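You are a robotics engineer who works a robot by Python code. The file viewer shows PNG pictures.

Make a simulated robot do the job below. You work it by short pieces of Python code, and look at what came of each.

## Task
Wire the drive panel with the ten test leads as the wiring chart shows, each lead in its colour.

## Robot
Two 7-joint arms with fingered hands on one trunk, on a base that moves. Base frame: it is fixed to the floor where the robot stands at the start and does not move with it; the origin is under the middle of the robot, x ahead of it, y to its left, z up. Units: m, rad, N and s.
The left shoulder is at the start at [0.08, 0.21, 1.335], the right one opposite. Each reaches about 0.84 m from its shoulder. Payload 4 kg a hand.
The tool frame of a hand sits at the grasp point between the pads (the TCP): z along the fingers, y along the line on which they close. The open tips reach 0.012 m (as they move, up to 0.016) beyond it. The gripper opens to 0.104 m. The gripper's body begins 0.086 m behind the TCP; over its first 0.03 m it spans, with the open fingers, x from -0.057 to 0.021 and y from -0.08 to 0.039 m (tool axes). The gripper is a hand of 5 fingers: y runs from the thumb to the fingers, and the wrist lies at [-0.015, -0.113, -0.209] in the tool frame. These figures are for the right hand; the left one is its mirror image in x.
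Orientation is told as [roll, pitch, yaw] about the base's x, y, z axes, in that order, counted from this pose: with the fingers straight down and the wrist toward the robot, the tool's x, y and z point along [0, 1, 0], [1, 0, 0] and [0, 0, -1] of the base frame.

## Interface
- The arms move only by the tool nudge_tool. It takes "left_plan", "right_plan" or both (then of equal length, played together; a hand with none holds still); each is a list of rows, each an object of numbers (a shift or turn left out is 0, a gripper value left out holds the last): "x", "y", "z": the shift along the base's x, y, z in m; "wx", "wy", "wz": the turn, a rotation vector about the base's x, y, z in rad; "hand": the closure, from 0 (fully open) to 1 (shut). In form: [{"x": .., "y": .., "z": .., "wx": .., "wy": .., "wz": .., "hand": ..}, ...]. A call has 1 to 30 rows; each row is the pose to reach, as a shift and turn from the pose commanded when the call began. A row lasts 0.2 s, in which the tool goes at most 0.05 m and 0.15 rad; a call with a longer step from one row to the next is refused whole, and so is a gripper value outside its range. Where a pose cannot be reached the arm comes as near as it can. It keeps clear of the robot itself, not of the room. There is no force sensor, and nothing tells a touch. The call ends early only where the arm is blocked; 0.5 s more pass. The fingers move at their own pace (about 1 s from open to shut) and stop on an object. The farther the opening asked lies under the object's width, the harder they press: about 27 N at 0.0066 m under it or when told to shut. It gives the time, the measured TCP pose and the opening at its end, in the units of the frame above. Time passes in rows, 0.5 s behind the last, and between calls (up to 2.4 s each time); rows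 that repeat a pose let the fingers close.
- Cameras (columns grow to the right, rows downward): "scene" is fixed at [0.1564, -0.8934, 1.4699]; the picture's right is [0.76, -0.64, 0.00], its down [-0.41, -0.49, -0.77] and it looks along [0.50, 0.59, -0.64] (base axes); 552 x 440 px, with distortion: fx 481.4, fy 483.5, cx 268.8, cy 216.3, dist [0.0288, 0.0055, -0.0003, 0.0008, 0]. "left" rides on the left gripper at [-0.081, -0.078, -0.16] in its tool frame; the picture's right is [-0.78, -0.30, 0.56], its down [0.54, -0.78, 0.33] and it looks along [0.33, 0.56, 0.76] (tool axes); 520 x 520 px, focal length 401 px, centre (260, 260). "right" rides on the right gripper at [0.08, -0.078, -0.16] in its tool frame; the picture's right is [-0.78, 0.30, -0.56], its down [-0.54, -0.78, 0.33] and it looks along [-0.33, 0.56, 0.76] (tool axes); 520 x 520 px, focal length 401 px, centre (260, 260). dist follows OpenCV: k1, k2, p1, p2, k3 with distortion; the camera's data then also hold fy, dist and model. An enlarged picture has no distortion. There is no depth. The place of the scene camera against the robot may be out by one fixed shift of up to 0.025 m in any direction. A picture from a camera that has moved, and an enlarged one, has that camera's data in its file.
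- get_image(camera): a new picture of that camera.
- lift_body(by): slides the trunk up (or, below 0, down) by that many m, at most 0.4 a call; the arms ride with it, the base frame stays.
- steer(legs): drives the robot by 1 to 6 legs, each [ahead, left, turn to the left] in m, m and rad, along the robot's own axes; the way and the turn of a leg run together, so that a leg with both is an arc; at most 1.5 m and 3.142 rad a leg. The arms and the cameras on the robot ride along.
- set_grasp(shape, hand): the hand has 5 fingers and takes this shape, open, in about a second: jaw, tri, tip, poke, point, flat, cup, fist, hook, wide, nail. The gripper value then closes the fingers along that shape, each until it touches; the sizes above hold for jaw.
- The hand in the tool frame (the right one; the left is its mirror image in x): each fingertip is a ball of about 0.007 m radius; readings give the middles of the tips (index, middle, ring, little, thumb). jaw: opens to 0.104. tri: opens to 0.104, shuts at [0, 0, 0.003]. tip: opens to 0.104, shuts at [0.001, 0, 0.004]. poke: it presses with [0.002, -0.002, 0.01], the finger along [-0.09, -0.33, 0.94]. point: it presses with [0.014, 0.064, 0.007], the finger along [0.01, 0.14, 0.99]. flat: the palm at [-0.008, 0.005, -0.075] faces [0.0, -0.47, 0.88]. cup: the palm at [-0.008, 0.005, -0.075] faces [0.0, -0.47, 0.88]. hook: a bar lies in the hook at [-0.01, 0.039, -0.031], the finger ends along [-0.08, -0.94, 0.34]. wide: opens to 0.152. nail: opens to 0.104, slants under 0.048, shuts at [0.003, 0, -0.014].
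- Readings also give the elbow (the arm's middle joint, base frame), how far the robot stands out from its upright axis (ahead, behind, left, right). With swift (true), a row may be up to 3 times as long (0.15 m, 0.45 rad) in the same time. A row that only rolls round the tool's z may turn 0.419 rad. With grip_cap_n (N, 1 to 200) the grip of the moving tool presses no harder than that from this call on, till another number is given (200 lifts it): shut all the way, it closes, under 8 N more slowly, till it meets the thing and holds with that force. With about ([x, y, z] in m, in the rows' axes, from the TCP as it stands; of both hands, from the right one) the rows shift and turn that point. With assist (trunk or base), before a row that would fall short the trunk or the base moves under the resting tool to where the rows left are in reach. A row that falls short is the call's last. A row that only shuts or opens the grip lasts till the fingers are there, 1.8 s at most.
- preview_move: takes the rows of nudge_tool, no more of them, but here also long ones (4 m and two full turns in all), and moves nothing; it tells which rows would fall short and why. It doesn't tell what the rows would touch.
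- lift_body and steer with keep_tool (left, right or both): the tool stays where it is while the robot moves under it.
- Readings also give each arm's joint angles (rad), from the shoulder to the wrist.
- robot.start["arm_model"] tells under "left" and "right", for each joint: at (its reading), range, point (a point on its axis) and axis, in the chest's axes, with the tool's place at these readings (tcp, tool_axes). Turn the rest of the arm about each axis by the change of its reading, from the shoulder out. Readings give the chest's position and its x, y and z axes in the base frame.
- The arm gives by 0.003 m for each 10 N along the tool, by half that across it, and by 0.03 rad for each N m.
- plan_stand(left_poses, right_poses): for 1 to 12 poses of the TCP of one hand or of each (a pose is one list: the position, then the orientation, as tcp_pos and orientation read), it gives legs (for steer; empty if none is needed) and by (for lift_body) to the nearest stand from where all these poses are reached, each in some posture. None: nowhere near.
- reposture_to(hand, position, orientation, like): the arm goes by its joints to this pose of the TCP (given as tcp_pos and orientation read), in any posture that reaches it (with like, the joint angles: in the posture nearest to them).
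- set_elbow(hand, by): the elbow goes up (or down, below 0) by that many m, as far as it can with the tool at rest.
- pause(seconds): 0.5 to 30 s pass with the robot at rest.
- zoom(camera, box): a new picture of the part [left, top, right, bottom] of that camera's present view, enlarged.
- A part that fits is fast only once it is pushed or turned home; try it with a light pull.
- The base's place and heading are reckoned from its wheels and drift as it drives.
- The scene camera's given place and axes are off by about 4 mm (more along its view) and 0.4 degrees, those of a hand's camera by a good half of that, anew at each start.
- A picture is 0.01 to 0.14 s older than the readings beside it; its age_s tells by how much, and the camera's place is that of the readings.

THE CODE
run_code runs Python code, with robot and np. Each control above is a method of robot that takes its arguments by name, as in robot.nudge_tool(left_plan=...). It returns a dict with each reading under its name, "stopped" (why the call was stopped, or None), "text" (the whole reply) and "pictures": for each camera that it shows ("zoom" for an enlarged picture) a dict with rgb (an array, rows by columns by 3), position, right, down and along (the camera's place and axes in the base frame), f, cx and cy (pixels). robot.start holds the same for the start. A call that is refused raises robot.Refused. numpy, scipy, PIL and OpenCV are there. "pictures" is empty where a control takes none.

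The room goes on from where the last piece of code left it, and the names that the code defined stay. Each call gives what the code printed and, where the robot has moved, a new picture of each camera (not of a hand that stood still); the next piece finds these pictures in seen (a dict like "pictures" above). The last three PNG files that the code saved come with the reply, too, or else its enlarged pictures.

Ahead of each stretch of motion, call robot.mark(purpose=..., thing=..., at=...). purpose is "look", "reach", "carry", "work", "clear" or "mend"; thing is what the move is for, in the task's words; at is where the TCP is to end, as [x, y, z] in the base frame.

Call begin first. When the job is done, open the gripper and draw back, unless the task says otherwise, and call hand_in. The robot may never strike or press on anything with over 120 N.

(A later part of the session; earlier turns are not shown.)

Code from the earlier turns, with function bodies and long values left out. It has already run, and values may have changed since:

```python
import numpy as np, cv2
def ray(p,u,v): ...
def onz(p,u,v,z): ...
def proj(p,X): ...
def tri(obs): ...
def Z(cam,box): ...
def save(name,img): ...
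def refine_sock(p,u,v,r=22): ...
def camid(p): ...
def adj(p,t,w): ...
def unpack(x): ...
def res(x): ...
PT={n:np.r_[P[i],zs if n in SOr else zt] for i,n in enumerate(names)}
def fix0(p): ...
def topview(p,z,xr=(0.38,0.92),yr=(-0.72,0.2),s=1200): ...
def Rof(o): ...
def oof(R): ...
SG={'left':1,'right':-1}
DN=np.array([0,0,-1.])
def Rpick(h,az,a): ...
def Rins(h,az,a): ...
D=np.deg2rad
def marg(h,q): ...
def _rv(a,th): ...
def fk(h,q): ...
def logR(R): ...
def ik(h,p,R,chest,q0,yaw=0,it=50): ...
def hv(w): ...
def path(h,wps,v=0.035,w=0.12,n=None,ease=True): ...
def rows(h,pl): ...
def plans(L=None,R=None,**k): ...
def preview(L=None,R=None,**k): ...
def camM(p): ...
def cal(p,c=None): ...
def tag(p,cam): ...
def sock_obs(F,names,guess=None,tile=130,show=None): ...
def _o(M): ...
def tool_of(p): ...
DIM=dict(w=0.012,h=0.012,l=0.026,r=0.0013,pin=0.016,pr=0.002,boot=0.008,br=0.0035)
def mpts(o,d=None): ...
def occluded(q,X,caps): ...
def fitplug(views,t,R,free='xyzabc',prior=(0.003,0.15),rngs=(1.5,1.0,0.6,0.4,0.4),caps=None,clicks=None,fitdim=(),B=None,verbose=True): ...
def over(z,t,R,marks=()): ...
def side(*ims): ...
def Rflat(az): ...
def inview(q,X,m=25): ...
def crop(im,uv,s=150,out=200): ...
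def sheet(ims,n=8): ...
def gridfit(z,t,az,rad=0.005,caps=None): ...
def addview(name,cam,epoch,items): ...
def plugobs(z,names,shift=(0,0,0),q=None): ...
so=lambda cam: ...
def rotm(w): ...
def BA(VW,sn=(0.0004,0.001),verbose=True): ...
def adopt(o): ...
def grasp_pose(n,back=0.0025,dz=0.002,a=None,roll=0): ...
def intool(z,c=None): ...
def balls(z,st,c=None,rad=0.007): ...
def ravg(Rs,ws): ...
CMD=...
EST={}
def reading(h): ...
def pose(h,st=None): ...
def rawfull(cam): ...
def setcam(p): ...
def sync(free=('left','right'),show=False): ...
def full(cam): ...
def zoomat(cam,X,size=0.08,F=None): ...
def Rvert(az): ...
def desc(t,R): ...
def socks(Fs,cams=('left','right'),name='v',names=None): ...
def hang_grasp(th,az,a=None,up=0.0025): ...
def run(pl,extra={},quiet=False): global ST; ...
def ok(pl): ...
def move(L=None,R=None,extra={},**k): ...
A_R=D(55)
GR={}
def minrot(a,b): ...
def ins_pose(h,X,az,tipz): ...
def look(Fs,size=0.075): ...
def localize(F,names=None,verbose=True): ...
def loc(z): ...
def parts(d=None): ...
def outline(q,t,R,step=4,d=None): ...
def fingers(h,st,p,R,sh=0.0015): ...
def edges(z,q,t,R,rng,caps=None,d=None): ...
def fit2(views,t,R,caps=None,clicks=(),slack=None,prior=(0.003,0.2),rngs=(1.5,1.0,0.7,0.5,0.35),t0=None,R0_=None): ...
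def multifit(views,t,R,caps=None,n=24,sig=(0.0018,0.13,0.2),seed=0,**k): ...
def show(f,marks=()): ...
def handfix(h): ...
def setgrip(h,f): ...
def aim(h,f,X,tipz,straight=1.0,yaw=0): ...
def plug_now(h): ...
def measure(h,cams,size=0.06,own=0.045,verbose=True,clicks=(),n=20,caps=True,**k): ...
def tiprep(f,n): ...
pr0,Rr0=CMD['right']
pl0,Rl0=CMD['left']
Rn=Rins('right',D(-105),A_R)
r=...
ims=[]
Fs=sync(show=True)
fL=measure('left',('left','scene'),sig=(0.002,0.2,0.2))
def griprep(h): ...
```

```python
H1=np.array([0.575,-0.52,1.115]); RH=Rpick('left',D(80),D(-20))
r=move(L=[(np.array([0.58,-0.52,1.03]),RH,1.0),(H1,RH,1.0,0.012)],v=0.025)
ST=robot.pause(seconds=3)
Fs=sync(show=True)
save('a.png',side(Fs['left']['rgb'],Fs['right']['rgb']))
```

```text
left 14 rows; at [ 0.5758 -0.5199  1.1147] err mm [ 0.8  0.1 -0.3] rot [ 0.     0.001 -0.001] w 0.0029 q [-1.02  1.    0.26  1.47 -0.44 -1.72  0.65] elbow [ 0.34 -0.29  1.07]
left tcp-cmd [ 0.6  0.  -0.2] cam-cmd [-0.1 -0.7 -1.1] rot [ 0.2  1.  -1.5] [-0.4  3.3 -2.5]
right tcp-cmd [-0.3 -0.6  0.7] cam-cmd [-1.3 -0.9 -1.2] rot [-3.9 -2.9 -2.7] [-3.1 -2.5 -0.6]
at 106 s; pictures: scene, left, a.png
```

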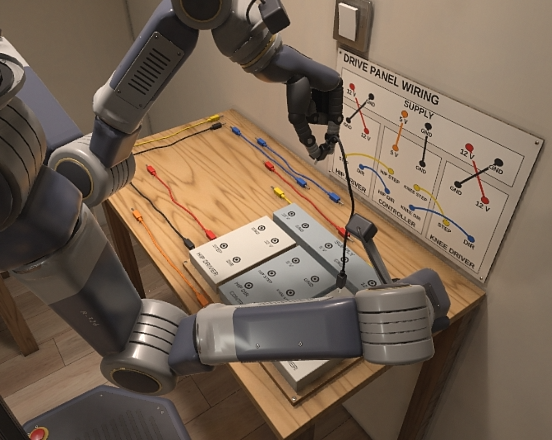

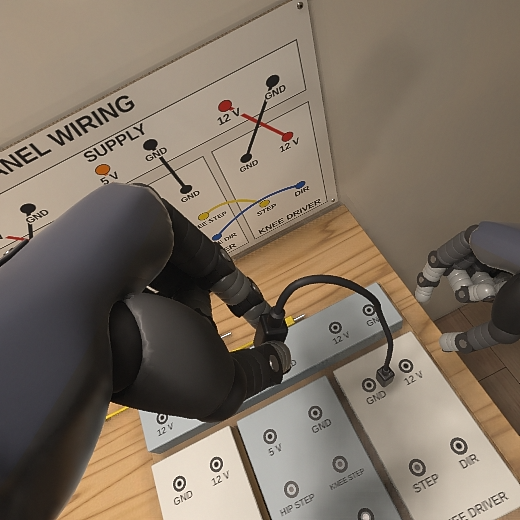

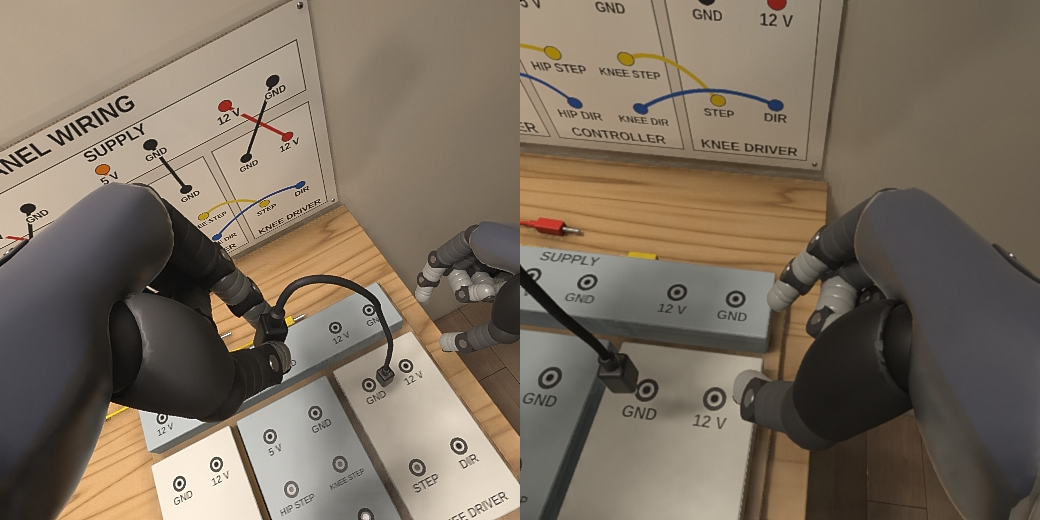

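```python
def hangfit(X,cams=('left','right','scene'),size=0.06,az0=None,n=14,loc_=True):
    if loc_:
        for c in cams: localize(Fs[c],verbose=False)
    vs=[loc(zoomat(c,X,size,Fs[c])) for c in cams if inview(cal(Fs[c]),X,6)]
    sl=[1.0 if z['cam']=='scene' else 0.5 for z in vs]; out=[]
    for az in ((0,30,60) if az0 is None else (az0,)):
        out.append(multifit(vs,X,Rvert(D(az)),None,n=n if az0 is not None else n//2+1,sig=(0.002,0.03,0.12),slack=sl,prior=(0.005,0.25),rngs=(2.5,1.5,1,0.7,0.5,0.35)))
    f=max(out,key=lambda f:f['score']); print('hanging:',desc(f['t'],f['R']),f['sc']); return f
Fs=sync()
X,e=tri([(cal(Fs['left']),386,377),(cal(Fs['right']),618-520,373)]); print(X,e)
fH=hangfit(X)
save('a.png',show(fH))
```

```text
[ 0.5686 -0.5862  0.9159] [0.00017962487407001485, 0.00017962487407016138]
  151 [(52, 113), (99, 137), (102, 155)] centre [ 0.5693 -0.5864  0.9137] pin dir [ 0.013  0.04  -0.999] tilt 2.4 face az 3.6 slack [-0.   0.1  0.1 -0.1 -0.1  0. ] sd [0.2 0.2 0.4]
  151 [(51, 113), (99, 139), (102, 155)] centre [ 0.5693 -0.5864  0.9137] pin dir [ 0.013  0.04  -0.999] tilt 2.4 face az 3.6 slack [-0.   0.1  0.1 -0.1 -0.1  0. ] sd [0.2 0.2 0.4]
  150 [(53, 113), (98, 138), (102, 155)] centre [ 0.5693 -0.5864  0.9138] pin dir [ 0.013  0.04  -0.999] tilt 2.4 face az 3.8 slack [-0.   0.1  0.1 -0.1 -0.1  0. ] sd [0.2 0.2 0.4]
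  149 [(52, 113), (98, 138), (102, 155)] centre [ 0.5693 -0.5864  0.9138] pin dir [ 0.013  0.04  -0.999] tilt 2.4 face az 3.8 slack [-0.   0.1  0.1 -0.1 -0.1  0. ] sd [0.2 0.2 0.4]
  147 [(50, 113), (98, 139), (103, 154)] centre [ 0.5694 -0.5864  0.9137] pin dir [ 0.013  0.04  -0.999] tilt 2.4 face az 93.5 slack [-0.1  0.1  0.1 -0.1 -0.1  0. ] sd [0.2 0.2 0.5]
  147 [(51, 113), (99, 139), (100, 154)] centre [ 0.5694 -0.5864  0.9137] pin dir [ 0.013  0.041 -0.999] tilt 2.5 face az 93.1 slack [-0.   0.1  0.1 -0.1 -0.1  0. ] sd [0.2 0.2 0.4]
hanging: centre [ 0.5693 -0.5864  0.9137] pin dir [ 0.013  0.04  -0.999] tilt 2.4 face az 3.6 [(52, 113), (99, 137), (102, 155)]
at 106 s; pictures: a.png
```

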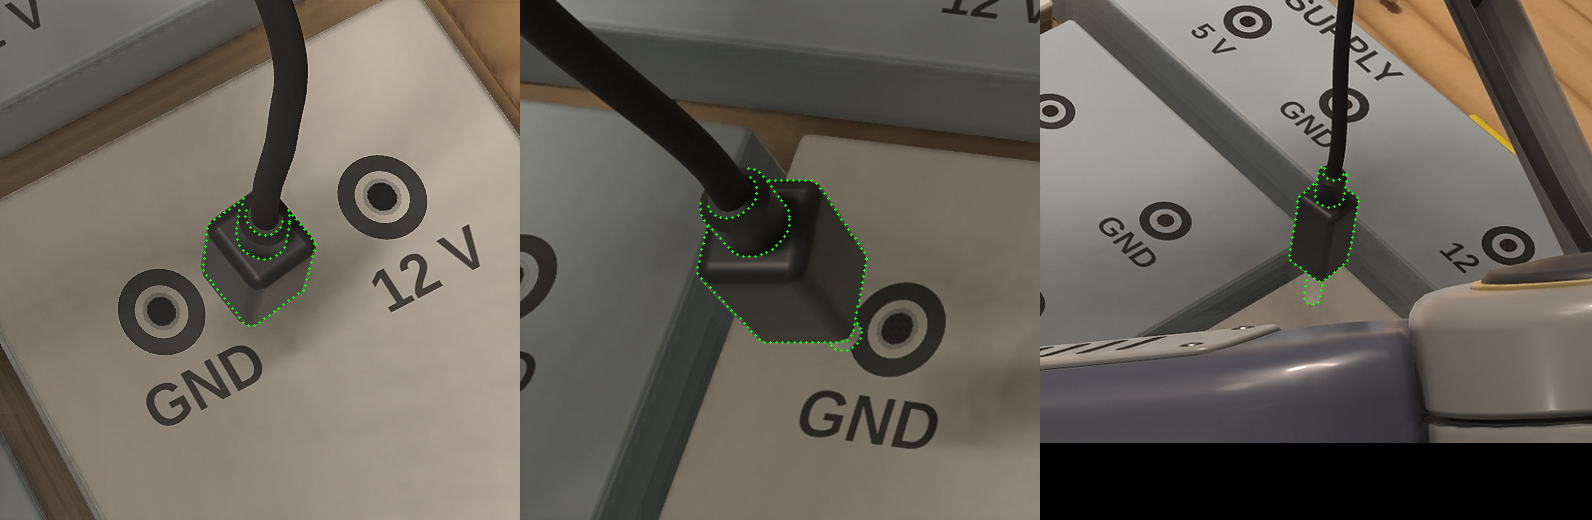

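```python
def circ(im,q,X,rad=0.007,col=(0,255,0)):
    d=X-q['position']; d/=np.linalg.norm(d); a=np.cross(d,[1,0,0.1]); a/=np.linalg.norm(a); b=np.cross(d,a)
    for th_ in np.linspace(0,2*np.pi,40):
        u,v=proj(q,X+rad*(a*np.cos(th_)+b*np.sin(th_))); cv2.circle(im,(int(u),int(v)),1,col,-1)
pr_,Rr_=handfix('right'); ft=np.array(ST['right_fingertips']); print(ft[[0,4]])
ims=[]; ZB={}
for k in (0,4):
    for c in ('left','right'):
        X=pr_+Rr_@ft[k]; z=loc(zoomat(c,X,0.035,Fs[c])); ZB[k,c]=z; im=z['rgb'].copy(); circ(im,z['q'],X); ims.append(im); print(k,c,proj(z['q'],X))
save('a.png',side(*ims[:2])); save('b.png',side(*ims[2:]))
```

```text
[[-0.0001  0.0238  0.0039]
 [ 0.0006 -0.0252  0.0033]]
0 left [260.9953 258.8987]
0 right [260.8659 265.85  ]
4 left [261.2158 258.763 ]
4 right [262.3441 267.1978]
at 106 s; pictures: a.png, b.png
```

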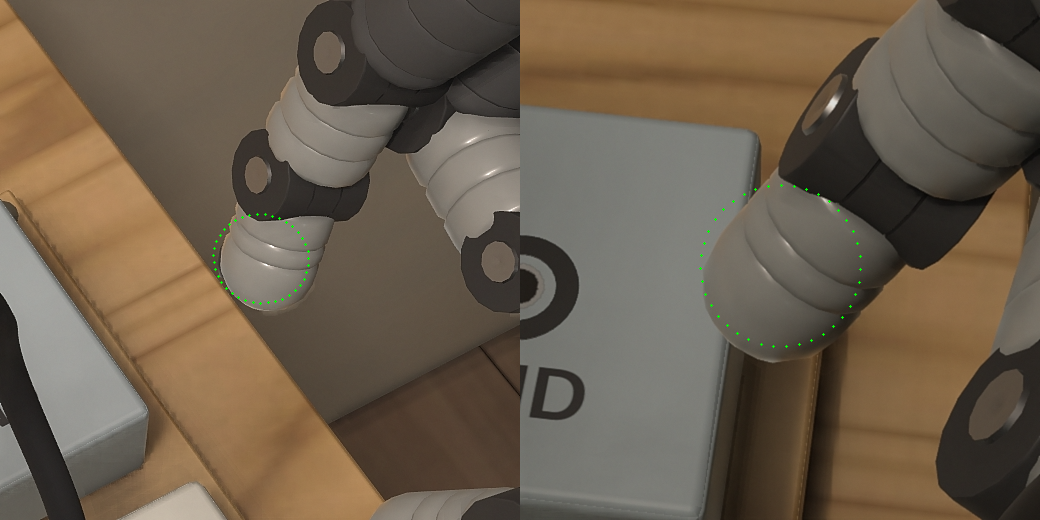

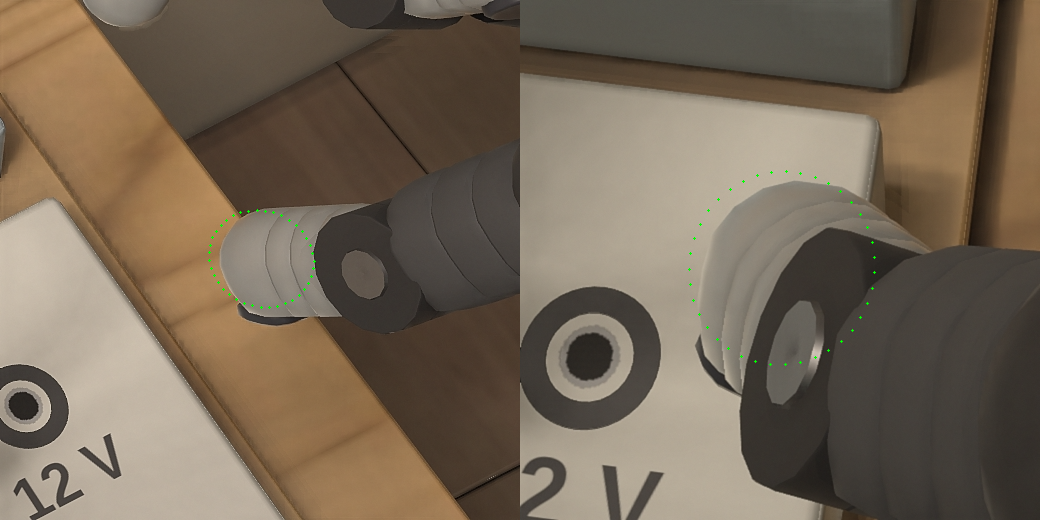

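```python
ds=[]
for k,a,b in ((0,(268,267),(264,281)),(4,(274,262),(272,277))):
    X,e=tri([(ZB[k,'left']['q'],)+a,(ZB[k,'right']['q'],)+b]); d=Rr_.T@(X-pr_)-ft[k]; ds.append(d); print(k,np.round(d*1000,1),e)
BMR=np.array([0,0,0.0037])+np.mean(ds,0); print(BMR)
def hang_grasp(f,az_pref,a=None,up=0.002):
    R=f['R']; fa=np.arctan2(R[1,2],R[0,2]); az=fa+np.round((az_pref-fa)/(np.pi/2))*np.pi/2
    Rt=minrot(DN,R[:,0])@Rins('right',az,A_R if a is None else a)
    p=f['t']-up*R[:,0]-Rt@BMR
    ph,Rh_=handfix('right'); return p+CMD['right'][0]-ph,Rt,az
pgr,Rgr,azr=hang_grasp(fH,D(-100)); L=np.array([np.cos(azr),np.sin(azr),0]); print(pgr,np.rad2deg(azr))
robot.mark(purpose='mend',thing='black test lead, hanging plug',at=list(pgr))
r=move(R=[(pgr+0.025*L+[0,0,0.004],Rgr,hv(0.03)),(pgr,Rgr,hv(0.03),0.012)],v=0.025)
Fs=sync(show=True)
def hangcheck(f,cams=('left','right')):
    for c in cams: localize(Fs[c],verbose=False)
    vs=[loc(zoomat(c,f['t'],0.06,Fs[c])) for c in cams]
    f2=multifit(vs,f['t'],f['R'],fingers('right',ST,*EST['right']),n=6,sig=(0.001,0.03,0.05))
    p,R=handfix('right'); d=f2['t']-p-R@BMR; Lz=-R[:,2]*[1,1,0]; Lz/=np.linalg.norm(Lz)
    print('plug - ball mid mm: outward %.1f along pinch %.1f up %.1f'%(-d@Lz*1000,d@R[:,1]*1000,d[2]*1000)); return f2
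fH2=hangcheck(fH)
save('a.png',show(fH2))
```

```text
0 [-0.8 -1.3  0. ] [0.00016647650821466177, 0.0001664765082144186]
4 [-0.2 -1.1 -1.7] [0.00022178764098833452, 0.00022178764098849103]
[-0.0005 -0.0012  0.0029]
[ 0.5702 -0.5874  0.9192] -86.43500547542294
right 6 rows; at [ 0.5698 -0.588   0.9205] err mm [-0.4 -0.6  1.3] rot [0.005 0.003 0.003] w 0.0309 q [ 0.41  0.38  0.26  1.54  0.82 -1.76 -0.4 ] elbow [ 0.27 -0.53  0.96]
left tcp-cmd [ 0.6 -0.  -0.1] cam-cmd [-0.2 -0.7 -0.9] rot [ 0.3  0.4 -1. ] [-0.3  2.8 -2.1]
right tcp-cmd [-0.4 -0.6  1.3] cam-cmd [-0.3 -1.1  0.2] rot [4.8 2.6 3.1] [2.8 1.1 5.2]
  80 [(52, 113), (90, 136)] centre [ 0.569  -0.5875  0.9133] pin dir [ 0.014  0.036 -0.999] tilt 2.2 face az 1.7 slack [-0.1  0.1  0.1  0. ] sd [0.2 0.2 0.5]
  80 [(51, 113), (91, 136)] centre [ 0.569  -0.5875  0.9133] pin dir [ 0.014  0.035 -0.999] tilt 2.2 face az 1.7 slack [-0.1  0.1  0.1  0. ] sd [0.2 0.2 0.5]
plug - ball mid mm: outward -1.2 along pinch -0.3 up -3.2
at 108 s; pictures: scene, right, a.png
```

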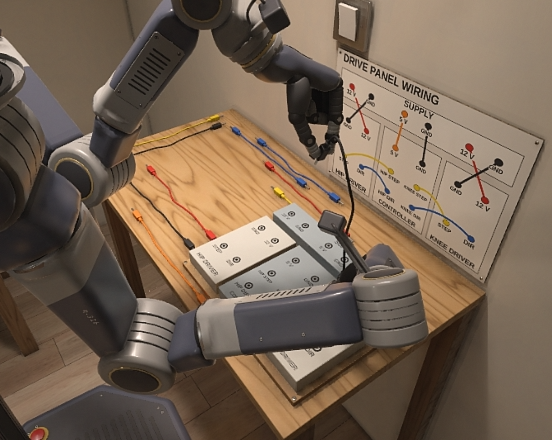

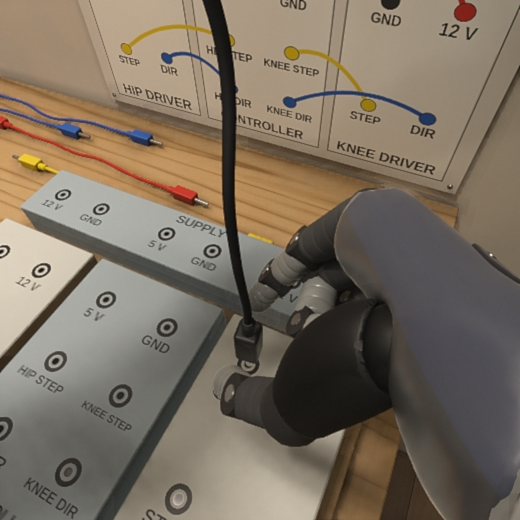

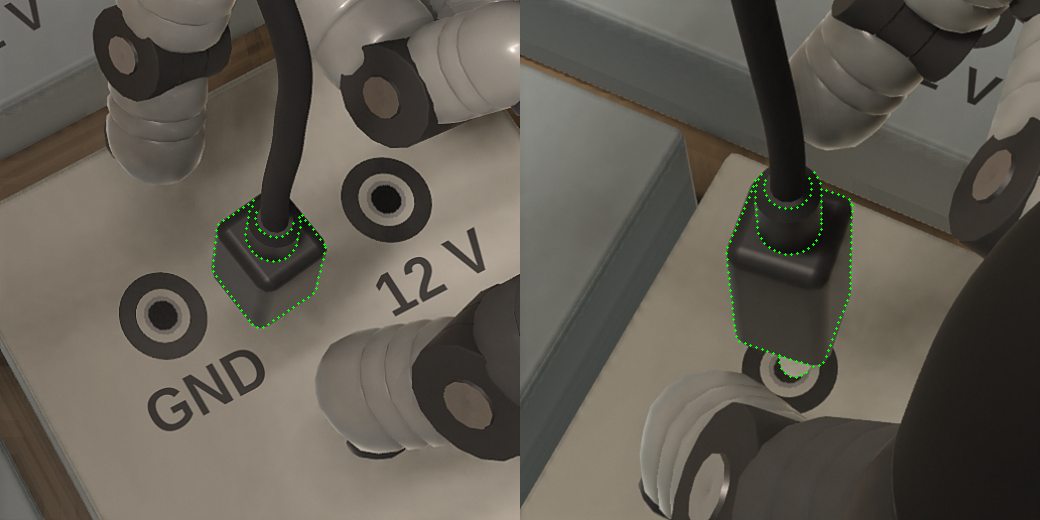

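```python
r=run({'right':[(CMD['right'][0],CMD['right'][1],1.0)]},extra=dict(grip_cap_n=10))
print(np.array(r['right_fingertips'])[[0,4]])
Fs=sync(show=True)
for c in ('left','right'): localize(Fs[c],verbose=False)
setgrip('right',fH2); griprep('right')
fR=measure('right',('left','right'),size=0.05); setgrip('right',fR); griprep('right')
save('a.png',show(fR))
```

```text
right 1 rows; at [ 0.5698 -0.5881  0.9205] err mm [-0.3 -0.5  1.2] rot [0.004 0.002 0.002] w 0.0081 q [ 0.41  0.38  0.26  1.54  0.82 -1.76 -0.41] elbow [ 0.27 -0.53  0.96]
[[ 0.0022  0.0085  0.0044]
 [-0.0003 -0.0139  0.0023]]
left tcp-cmd [ 0.5  0.1 -0. ] cam-cmd [-0.2 -0.6 -0.9] rot [ 0.3  0.4 -1. ] [-0.4  2.8 -2.1]
right tcp-cmd [-0.3 -0.5  1.2] cam-cmd [-0.2 -1.  -0.1] rot [3.8 2.1 2.1] [1.9 0.6 3.8]
right in hand: centre mm [-3.2 -1.5  4.8] a 54.6 side 0.1 roll 2.0
  38 [(39, 112), (53, 99)] centre [ 0.5672 -0.5866  0.9136] pin dir [ 0.081  0.102 -0.991] tilt 7.5 face az 11.3 slack [-0.  0.  0. -0.] sd [0.4 0.3 0.6]
  35 [(53, 103), (33, 100)] centre [ 0.5672 -0.5873  0.9124] pin dir [ 0.057  0.073 -0.996] tilt 5.3 face az 13.6 slack [-0.   0.1  0.1 -0. ] sd [0.3 0.2 0.6]
right in hand: centre mm [-2.2 -3.2  5.3] a 58.2 side 4.1 roll 8.0
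at 110 s; pictures: scene, right, a.png
```

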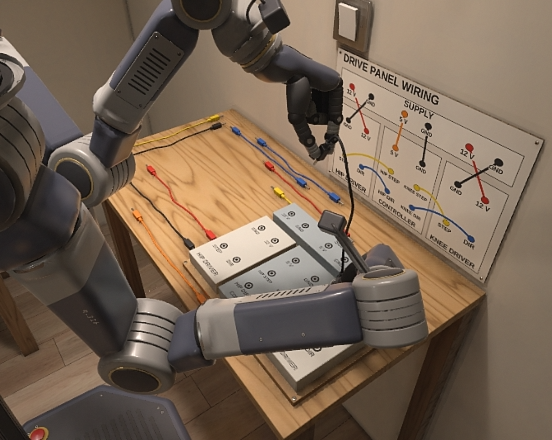

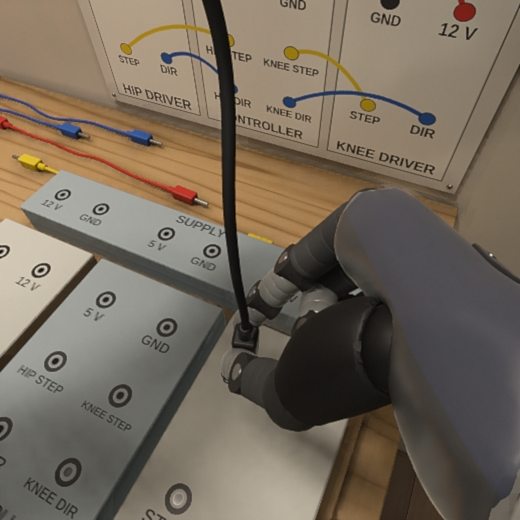

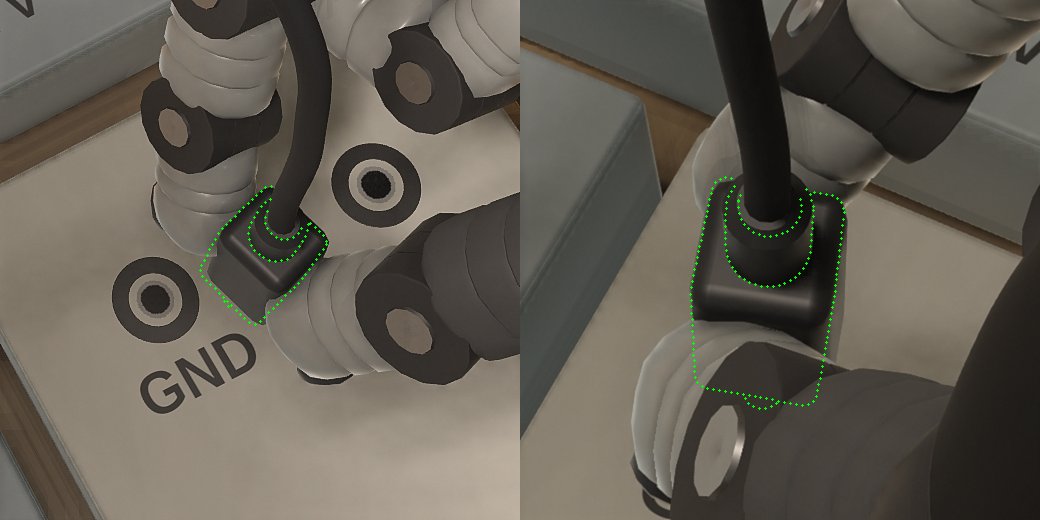

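```python
pR,RR1=ins_pose('right',PT['KG'],D(-95),0.010)
pL,RL1=ins_pose('left',PT['KG']+[0.02,0.10,0],D(82),0.045)
robot.mark(purpose='carry',thing='black test lead to knee driver GND',at=list(pR))
r=move(L=[((CMD['left'][0]+pL)/2+[0,0.012,0],RL1,1.0),(pL,RL1,1.0)],R=[(pR+[0,0,0.006],RR1,1.0,0.006),(pR,RR1,1.0,0.003)],v=0.025)
print(np.array(r['left_fingertips'])[[0,4]].ravel(),np.array(r['right_fingertips'])[[0,4]].ravel())
Fs=sync(show=True)
for c in ('left','right'): localize(Fs[c])
fR=measure('right',('left','right')); tiprep(fR,'KG'); setgrip('right',fR); griprep('right')
save('a.png',show(fR,[PT['KG']]))
```

```text
left 10 rows; at [ 0.6058 -0.4746  0.9184] err mm [ 0.6 -1.2 -0.7] rot [ 0.     0.    -0.003] w 0.0036 q [-0.99  0.31  0.49  1.58  0.1  -0.87  0.66] elbow [ 0.27 -0.14  0.95]
right 10 rows; at [ 0.5887 -0.5782  0.8865] err mm [0.9 0.7 0.5] rot [ 0.    -0.005  0.001] w 0.0061 q [ 0.32  0.31  0.21  1.58  0.65 -1.58 -0.27] elbow [ 0.26 -0.52  0.95]
[-0.0006  0.0097  0.0045 -0.0001 -0.0124  0.0028] [ 0.0012  0.0078  0.0053  0.0014 -0.0127  0.0027]
left tcp-cmd [ 0.6 -1.2 -0.7] cam-cmd [-0.  -0.9  0.6] rot [ 0.5  0.4 -2.6] [ 1.8 -0.4 -1.7]
right tcp-cmd [0.9 0.7 0.5] cam-cmd [ 2.4 -0.8 -0.8] rot [ 0.3 -5.3  1.1] [-0.3 -7.   2.4]
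left 6 sockets; corr [-0.1  0.5  0.   1.8  0.8  1.6] rms mm 0.02
right 5 sockets; corr [-0.1  0.5  0.1  0.3 -1.1  1.5] rms mm 0.03
  106 [(115, 149), (53, 98)] centre [ 0.5848 -0.577   0.8808] pin dir [-0.112 -0.002 -0.994] tilt 6.4 face az 0.0 slack [ 0.   0.1  0.  -0.1] sd [0.2 0.2 0.3]
  106 [(116, 149), (52, 98)] centre [ 0.5848 -0.577   0.8808] pin dir [-0.112 -0.002 -0.994] tilt 6.5 face az 0.0 slack [ 0.   0.1  0.  -0.1] sd [0.2 0.2 0.3]
tip - KG mm [-2.8  0.7 10.3] tilt 6.4
right in hand: centre mm [-2.1 -3.6  5.3] a 57.5 side -2.5 roll 5.1
at 112 s; pictures: scene, right, left, a.png
```

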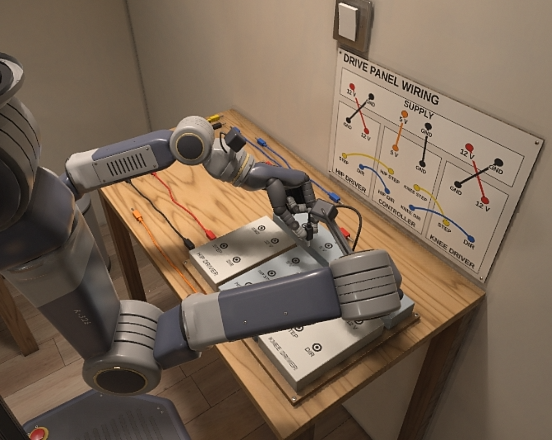

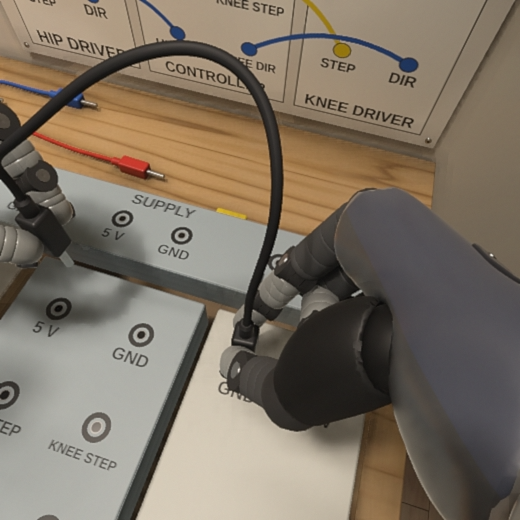

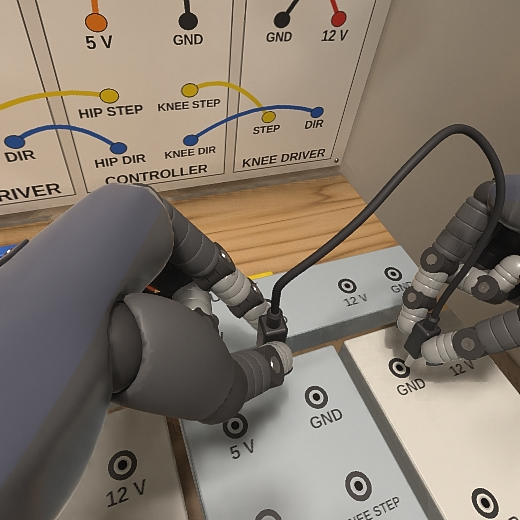

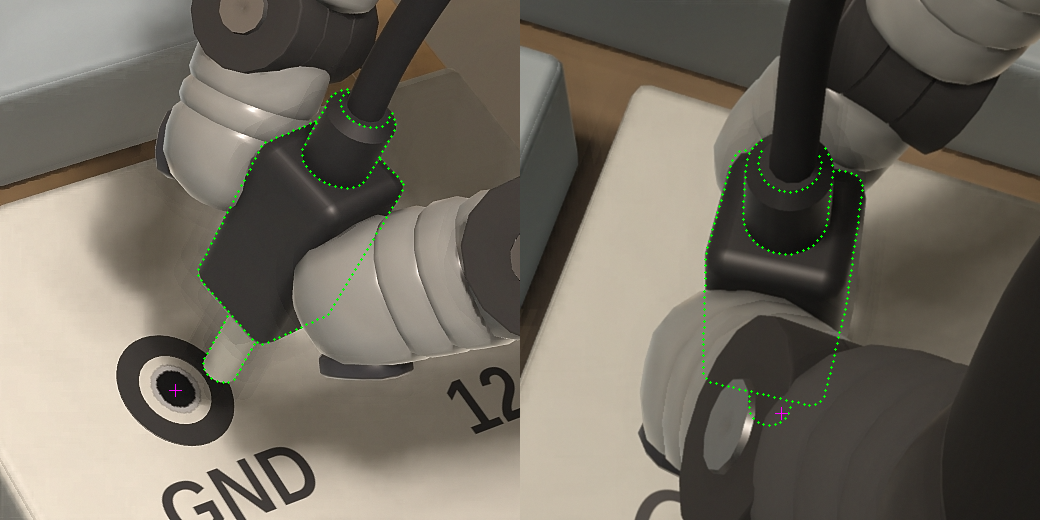

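```python
pR,RR1=aim('right',fR,PT['KG'],0.0025)
r=move(R=[(pR,RR1,1.0)],v=0.005,w=0.05)
Fs=sync(show=True)
for c in ('left','right'): localize(Fs[c])
fR=measure('right',('left','right'),n=10); tiprep(fR,'KG'); setgrip('right',fR); griprep('right')
save('a.png',show(fR,[PT['KG']]))
```

```text
right 3 rows; at [ 0.5861 -0.5809  0.8785] err mm [-1.1 -1.3 -0.2] rot [-0.001  0.002 -0.004] w 0.0061 q [ 0.33  0.24  0.24  1.6   0.74 -1.48 -0.36] elbow [ 0.24 -0.51  0.95]
left tcp-cmd [ 0.4 -1.2 -0.4] cam-cmd [-0.1 -0.6  0.8] rot [ 0.2  0.4 -2. ] [ 1.6 -0.4 -1.2]
right tcp-cmd [-1.1 -1.3 -0.2] cam-cmd [-0.9 -0.1 -1. ] rot [-1.1  2.3 -4.5] [-0.2  4.5 -5. ]
left 6 sockets; corr [-0.1  0.3  0.2  1.8  1.   1.5] rms mm 0.02
right 5 sockets; corr [ 0.4  0.3  0.   0.1  0.  -2.8] rms mm 0.02
  94 [(101, 147), (55, 100)] centre [ 0.5837 -0.5783  0.8729] pin dir [-0.007 -0.003 -1.   ] tilt 0.5 face az -0.7 slack [-0.  0.  0. -0.] sd [0.2 0.2 0.3]
  75 [(80, 148), (58, 101)] centre [ 0.5836 -0.5782  0.8731] pin dir [-0.008  0.005 -1.   ] tilt 0.5 face az -0.4 slack [ 0. -0. -0. -0.] sd [0.2 0.3 0.3]
tip - KG mm [-0.8 -0.7  2.3] tilt 0.5
right in hand: centre mm [-2.  -3.6  5.1] a 57.3 side -2.6 roll 4.8
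at 114 s; pictures: scene, right, a.png
```

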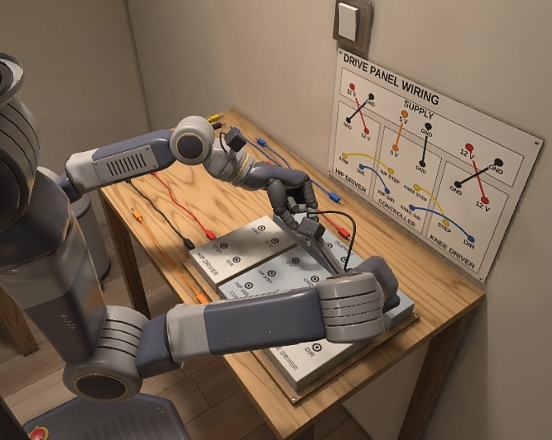

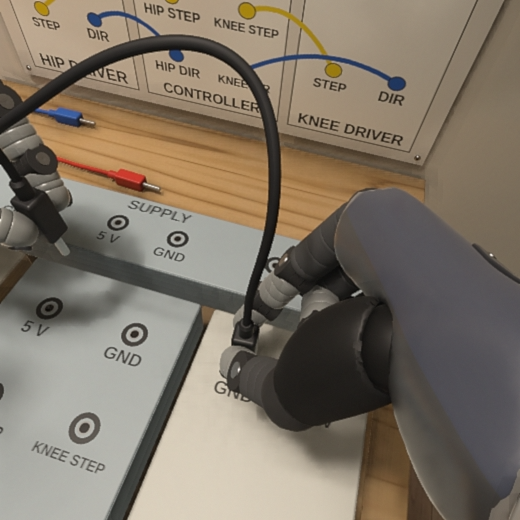

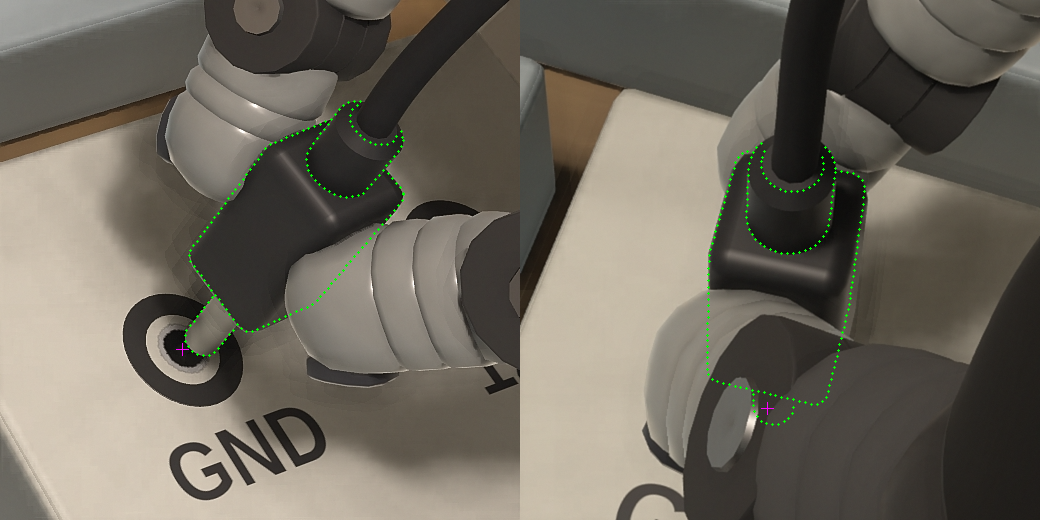

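```python
p1,RR1=aim('right',fR,PT['KG'],0.0005,straight=0); p2=p1+[0,0,-0.0095]
robot.mark(purpose='work',thing='black plug into knee driver GND',at=list(p1+[0,0,-0.018]))
r=run({'right':[(p1,RR1,1.0),(p1+[0,0,-0.003],RR1,1.0),(p1+[0,0,-0.006],RR1,1.0),(p2,RR1,1.0)]})
def check(h,n,cams=('left','right'),nn=8,name='a.png',**k):
    global Fs
    Fs=sync(free=[x for x in ('left','right') if x!=h],show=False)
    for c in cams: localize(Fs[c],verbose=False)
    ph,_=handfix(h); print('hand - cmd mm',np.round((ph-CMD[h][0])*1000,1),'tips',np.array(ST[h+'_fingertips'])[[0,4]].ravel())
    f=measure(h,cams,n=nn,**k); tiprep(f,n); setgrip(h,f); griprep(h); save(name,show(f,[PT[n]])); return f
fR=check('right','KG')
```

```text
right 4 rows; at [ 0.5876 -0.5791  0.8688] err mm [-0.1  0.   1.5] rot [-0.     0.     0.004] w 0.0057 q [ 0.33  0.23  0.24  1.57  0.75 -1.46 -0.39] elbow [ 0.24 -0.5   0.95]
hand - cmd mm [0.7 0.4 1. ] tips [ 0.0013  0.0075  0.0041  0.0026 -0.0137  0.0034]
  81 [(90, 145), (54, 106)] centre [ 0.5848 -0.577   0.8631] pin dir [-0.024  0.005 -1.   ] tilt 1.4 face az -8.5 slack [-0.  0.  0. -0.] sd [0.2 0.2 0.3]
  80 [(89, 146), (54, 106)] centre [ 0.5848 -0.577   0.8631] pin dir [-0.024  0.004 -1.   ] tilt 1.4 face az -8.3 slack [-0.  0.  0. -0.] sd [0.2 0.2 0.3]
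tip - KG mm [-0.3  0.9 -7.5] tilt 1.4
right in hand: centre mm [-1.5 -4.1  5. ] a 57.6 side -3.8 roll 3.4
at 115 s; pictures: scene, right, a.png
```

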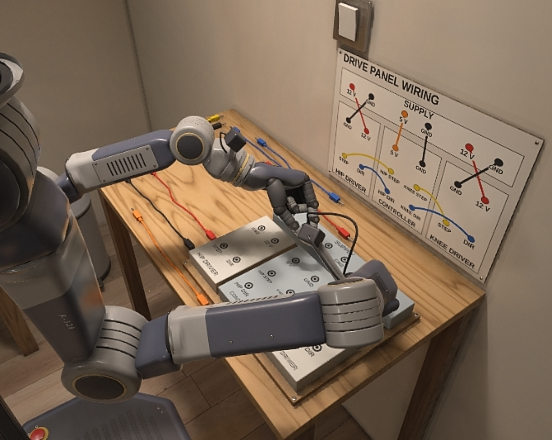

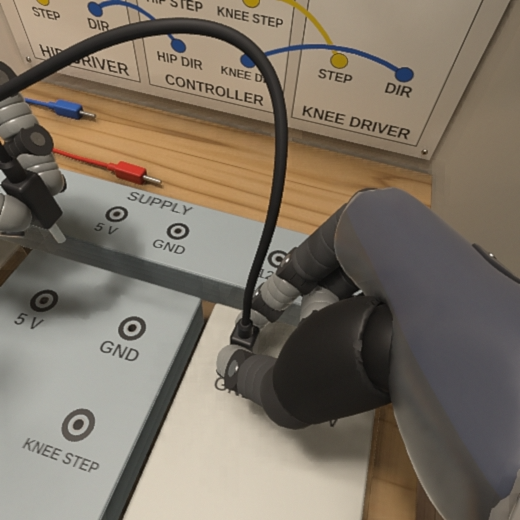

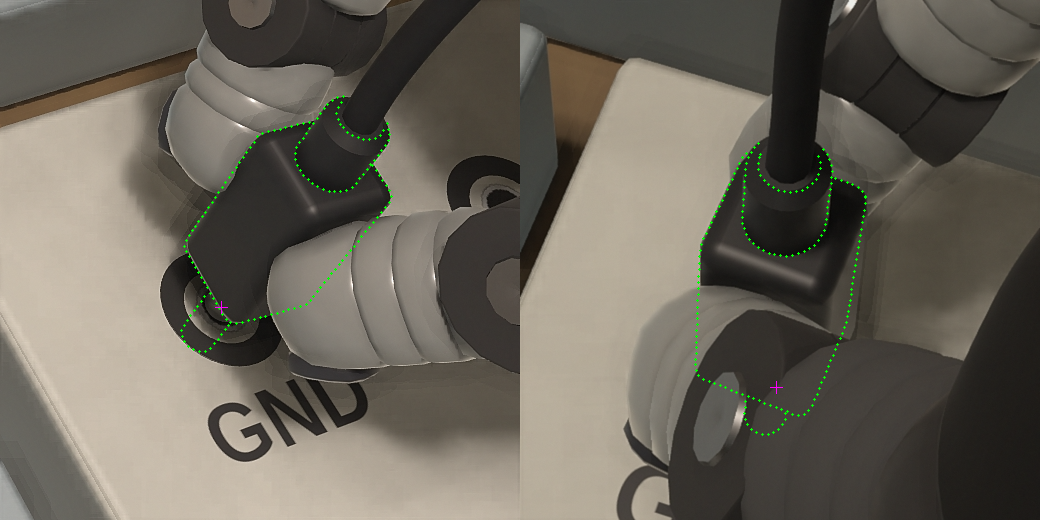

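```python
p0,RR1=CMD['right']
r=run({'right':[(p0+[0,0,-d],RR1,1.0) for d in (0.003,0.006,0.009,0.011)]})
fR=check('right','KG')
```

```text
right 4 rows; at [ 0.5883 -0.5817  0.8618] err mm [ 0.6 -2.6  5.5] rot [ 0.    -0.006  0.004] w 0.0061 q [ 0.33  0.22  0.24  1.55  0.76 -1.43 -0.41] elbow [ 0.23 -0.5   0.95]
hand - cmd mm [0.6 0.1 4.4] tips [ 0.0019  0.0069  0.0042  0.0026 -0.0137  0.0034]
  80 [(87, 145), (55, 103)] centre [ 0.5843 -0.577   0.8564] pin dir [-0.005  0.003 -1.   ] tilt 0.3 face az -4.8 slack [-0.  0.  0. -0.] sd [0.3 0.3 0.3]
  78 [(87, 145), (53, 103)] centre [ 0.5843 -0.577   0.8564] pin dir [-0.005  0.003 -1.   ] tilt 0.3 face az -4.8 slack [-0.  0.  0. -0.] sd [0.3 0.3 0.3]
tip - KG mm [ -0.1   0.7 -14.2] tilt 0.3
right in hand: centre mm [-0.8 -4.3  4.3] a 57.6 side -2.9 roll 0.4
at 116 s; pictures: scene, right, a.png
```

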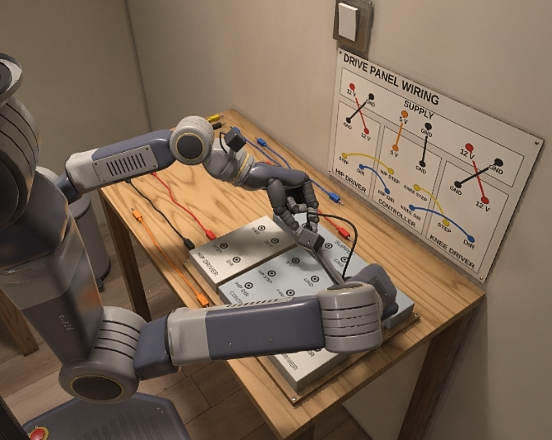

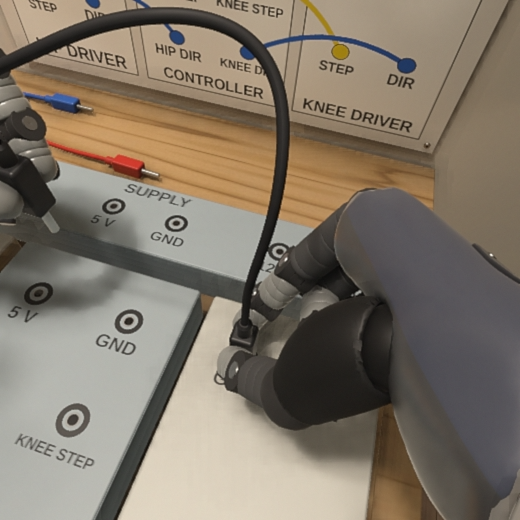

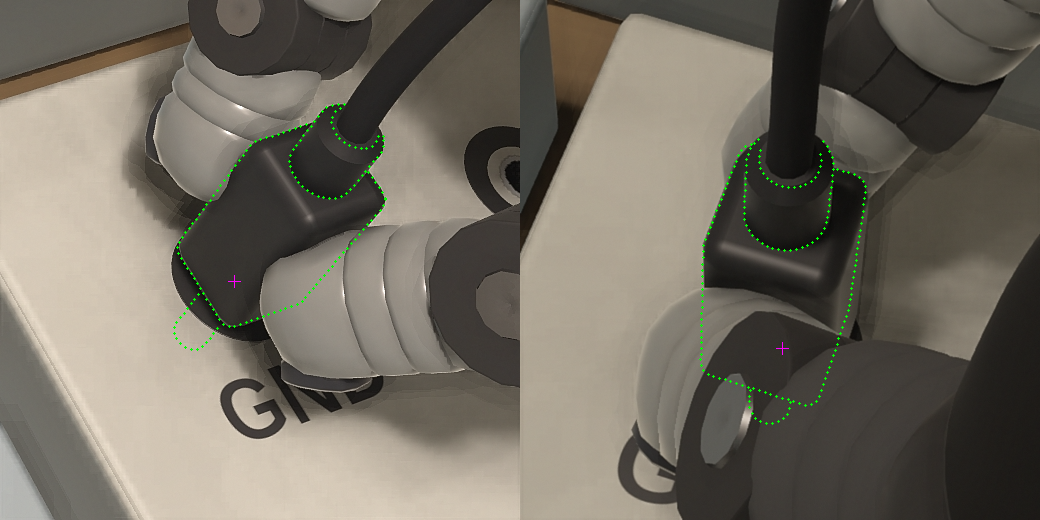

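```python
p0,RR1=CMD['right']
r=run({'right':[(p0+[0,0,-0.0025],RR1,1.0)]})
fR=check('right','KG')
```

```text
right 1 rows; at [ 0.588  -0.5788  0.8601] err mm [0.3 0.3 6.3] rot [ 0.    -0.006  0.004] w 0.0061 q [ 0.33  0.22  0.24  1.54  0.76 -1.43 -0.42] elbow [ 0.23 -0.5   0.95]
hand - cmd mm [0.4 0.1 5.8] tips [ 0.0019  0.0069  0.0042  0.0026 -0.0137  0.0034]
  83 [(89, 143), (56, 102)] centre [ 0.5842 -0.5771  0.8559] pin dir [ 0.001  0.004 -1.   ] tilt 0.2 face az -4.6 slack [-0.  -0.1 -0.   0.1] sd [0.3 0.3 0.3]
  83 [(88, 143), (56, 102)] centre [ 0.5841 -0.5771  0.8559] pin dir [ 0.001  0.004 -1.   ] tilt 0.2 face az -4.7 slack [-0.  -0.1 -0.   0.1] sd [0.3 0.3 0.3]
tip - KG mm [ -0.2   0.7 -14.8] tilt 0.2
right in hand: centre mm [-0.6 -4.3  3.9] a 57.7 side -2.6 roll 0.5
at 117 s; pictures: scene, a.png
```

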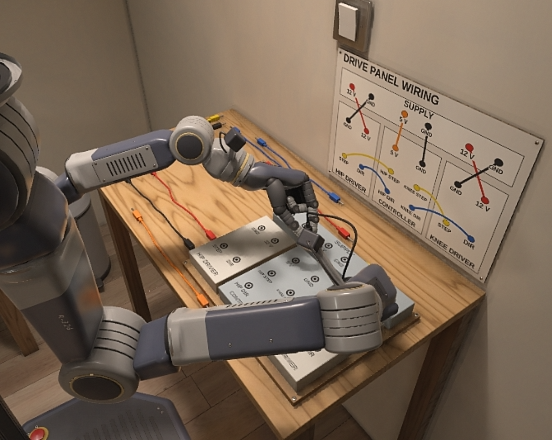

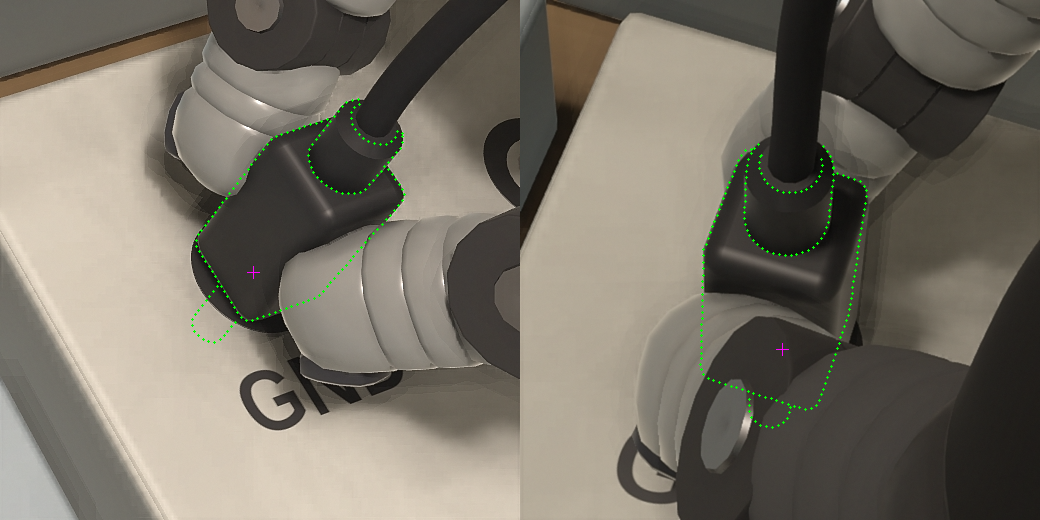

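```python
def depth(f,n):
    """height of the body's underside over the panel, with the plug taken to be on the socket's axis"""
    out=[]
    for q in f['qs']:
        d=f['t']-q['position']; d/=np.linalg.norm(d); e=(PT[n]-f['t'])[:2]; s=e@d[:2]/(d[:2]@d[:2]); out.append((f['t'][2]+s*d[2]-PT[n][2]-DIM['l']/2)*1000)
    print('gap mm per view',np.round(out,1)); return out
depth(fR,'KG')
p0,RR1=CMD['right']
r=run({'right':[(p0+[0,0,0.004],RR1,1.0),(p0+[0,0,0.0085],RR1,1.0)]})
fR=check('right','KG'); depth(fR,'KG');
```

```text
gap mm per view [0.6 1.2]
right 2 rows; at [ 0.5878 -0.5791  0.8624] err mm [0.1 0.  0.1] rot [0.    0.001 0.004] w 0.0059 q [ 0.33  0.22  0.24  1.56  0.75 -1.44 -0.4 ] elbow [ 0.23 -0.5   0.95]
hand - cmd mm [-0.4  1.3 -0.3] tips [ 0.002   0.0078  0.0043  0.0001 -0.0137  0.0029]
  83 [(81, 145), (64, 101)] centre [ 0.5836 -0.5771  0.8554] pin dir [ 0.013  0.009 -1.   ] tilt 0.9 face az 0.2 slack [-0. -0.  0.  0.] sd [0.3 0.2 0.3]
  81 [(80, 145), (62, 101)] centre [ 0.5836 -0.5771  0.8554] pin dir [ 0.013  0.009 -1.   ] tilt 0.9 face az 0.1 slack [-0. -0.  0.  0.] sd [0.3 0.2 0.3]
tip - KG mm [ -0.4   0.9 -15.3] tilt 0.9
right in hand: centre mm [-3.1 -4.   5.7] a 58.1 side -1.6 roll 5.2
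gap mm per view [-0.1 -0.4]
at 119 s; pictures: scene, right, a.png
```

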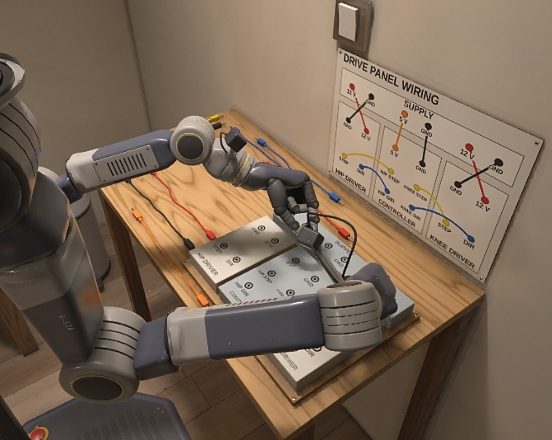

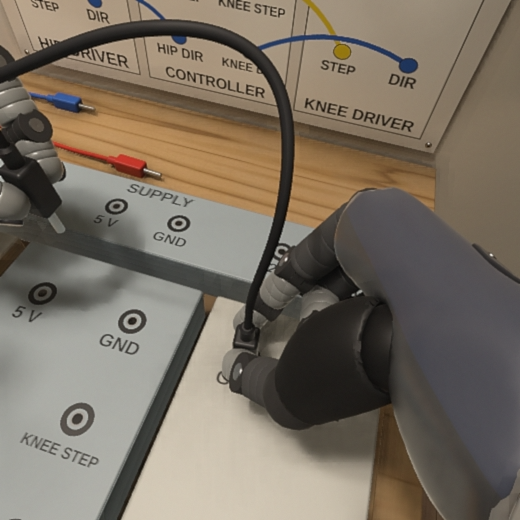

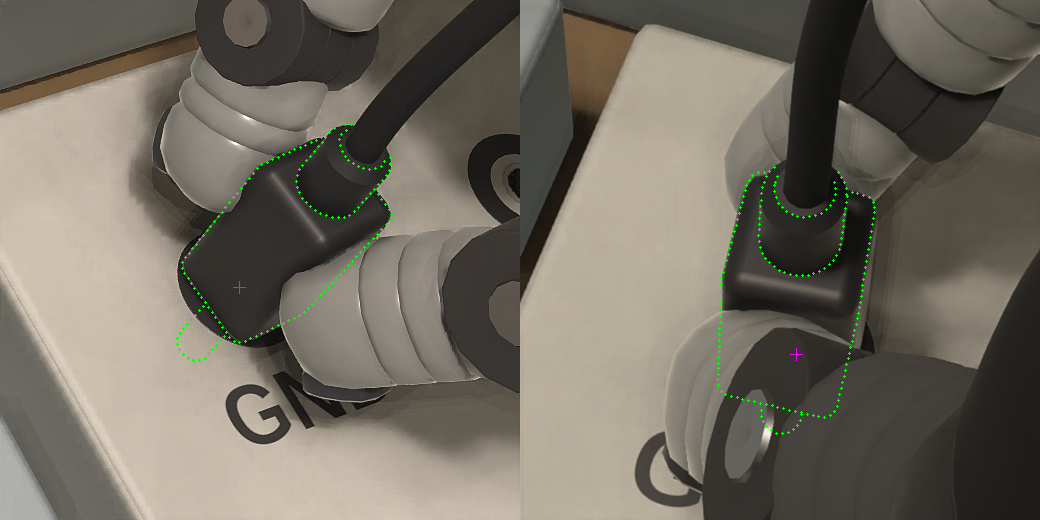

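```python
p0,RR1=CMD['right']
r=run({'right':[(p0+[0,0,0.0012],RR1,1.0)]})
fR=check('right','KG'); depth(fR,'KG');
```

```text
right 1 rows; at [ 0.587  -0.5771  0.8619] err mm [-0.7  2.  -1.6] rot [0.    0.001 0.004] w 0.0059 q [ 0.33  0.22  0.24  1.56  0.75 -1.44 -0.4 ] elbow [ 0.23 -0.5   0.95]
hand - cmd mm [ 0.3  1.5 -0.7] tips [ 0.002   0.0078  0.0043 -0.0014 -0.0139  0.0028]
  83 [(84, 147), (63, 106)] centre [ 0.5842 -0.5772  0.8555] pin dir [-0.006  0.005 -1.   ] tilt 0.4 face az 1.2 slack [-0.  0.  0.  0.] sd [0.3 0.2 0.3]
  83 [(83, 147), (63, 105)] centre [ 0.5842 -0.5772  0.8555] pin dir [-0.007  0.005 -1.   ] tilt 0.5 face az 1.1 slack [-0.1  0.   0.   0. ] sd [0.3 0.2 0.3]
tip - KG mm [ -0.3   0.7 -15.1] tilt 0.4
right in hand: centre mm [-3.7 -4.1  6.1] a 57.7 side -2.7 roll 6.2
gap mm per view [0.4 1. ]
at 120 s; pictures: scene, a.png
```

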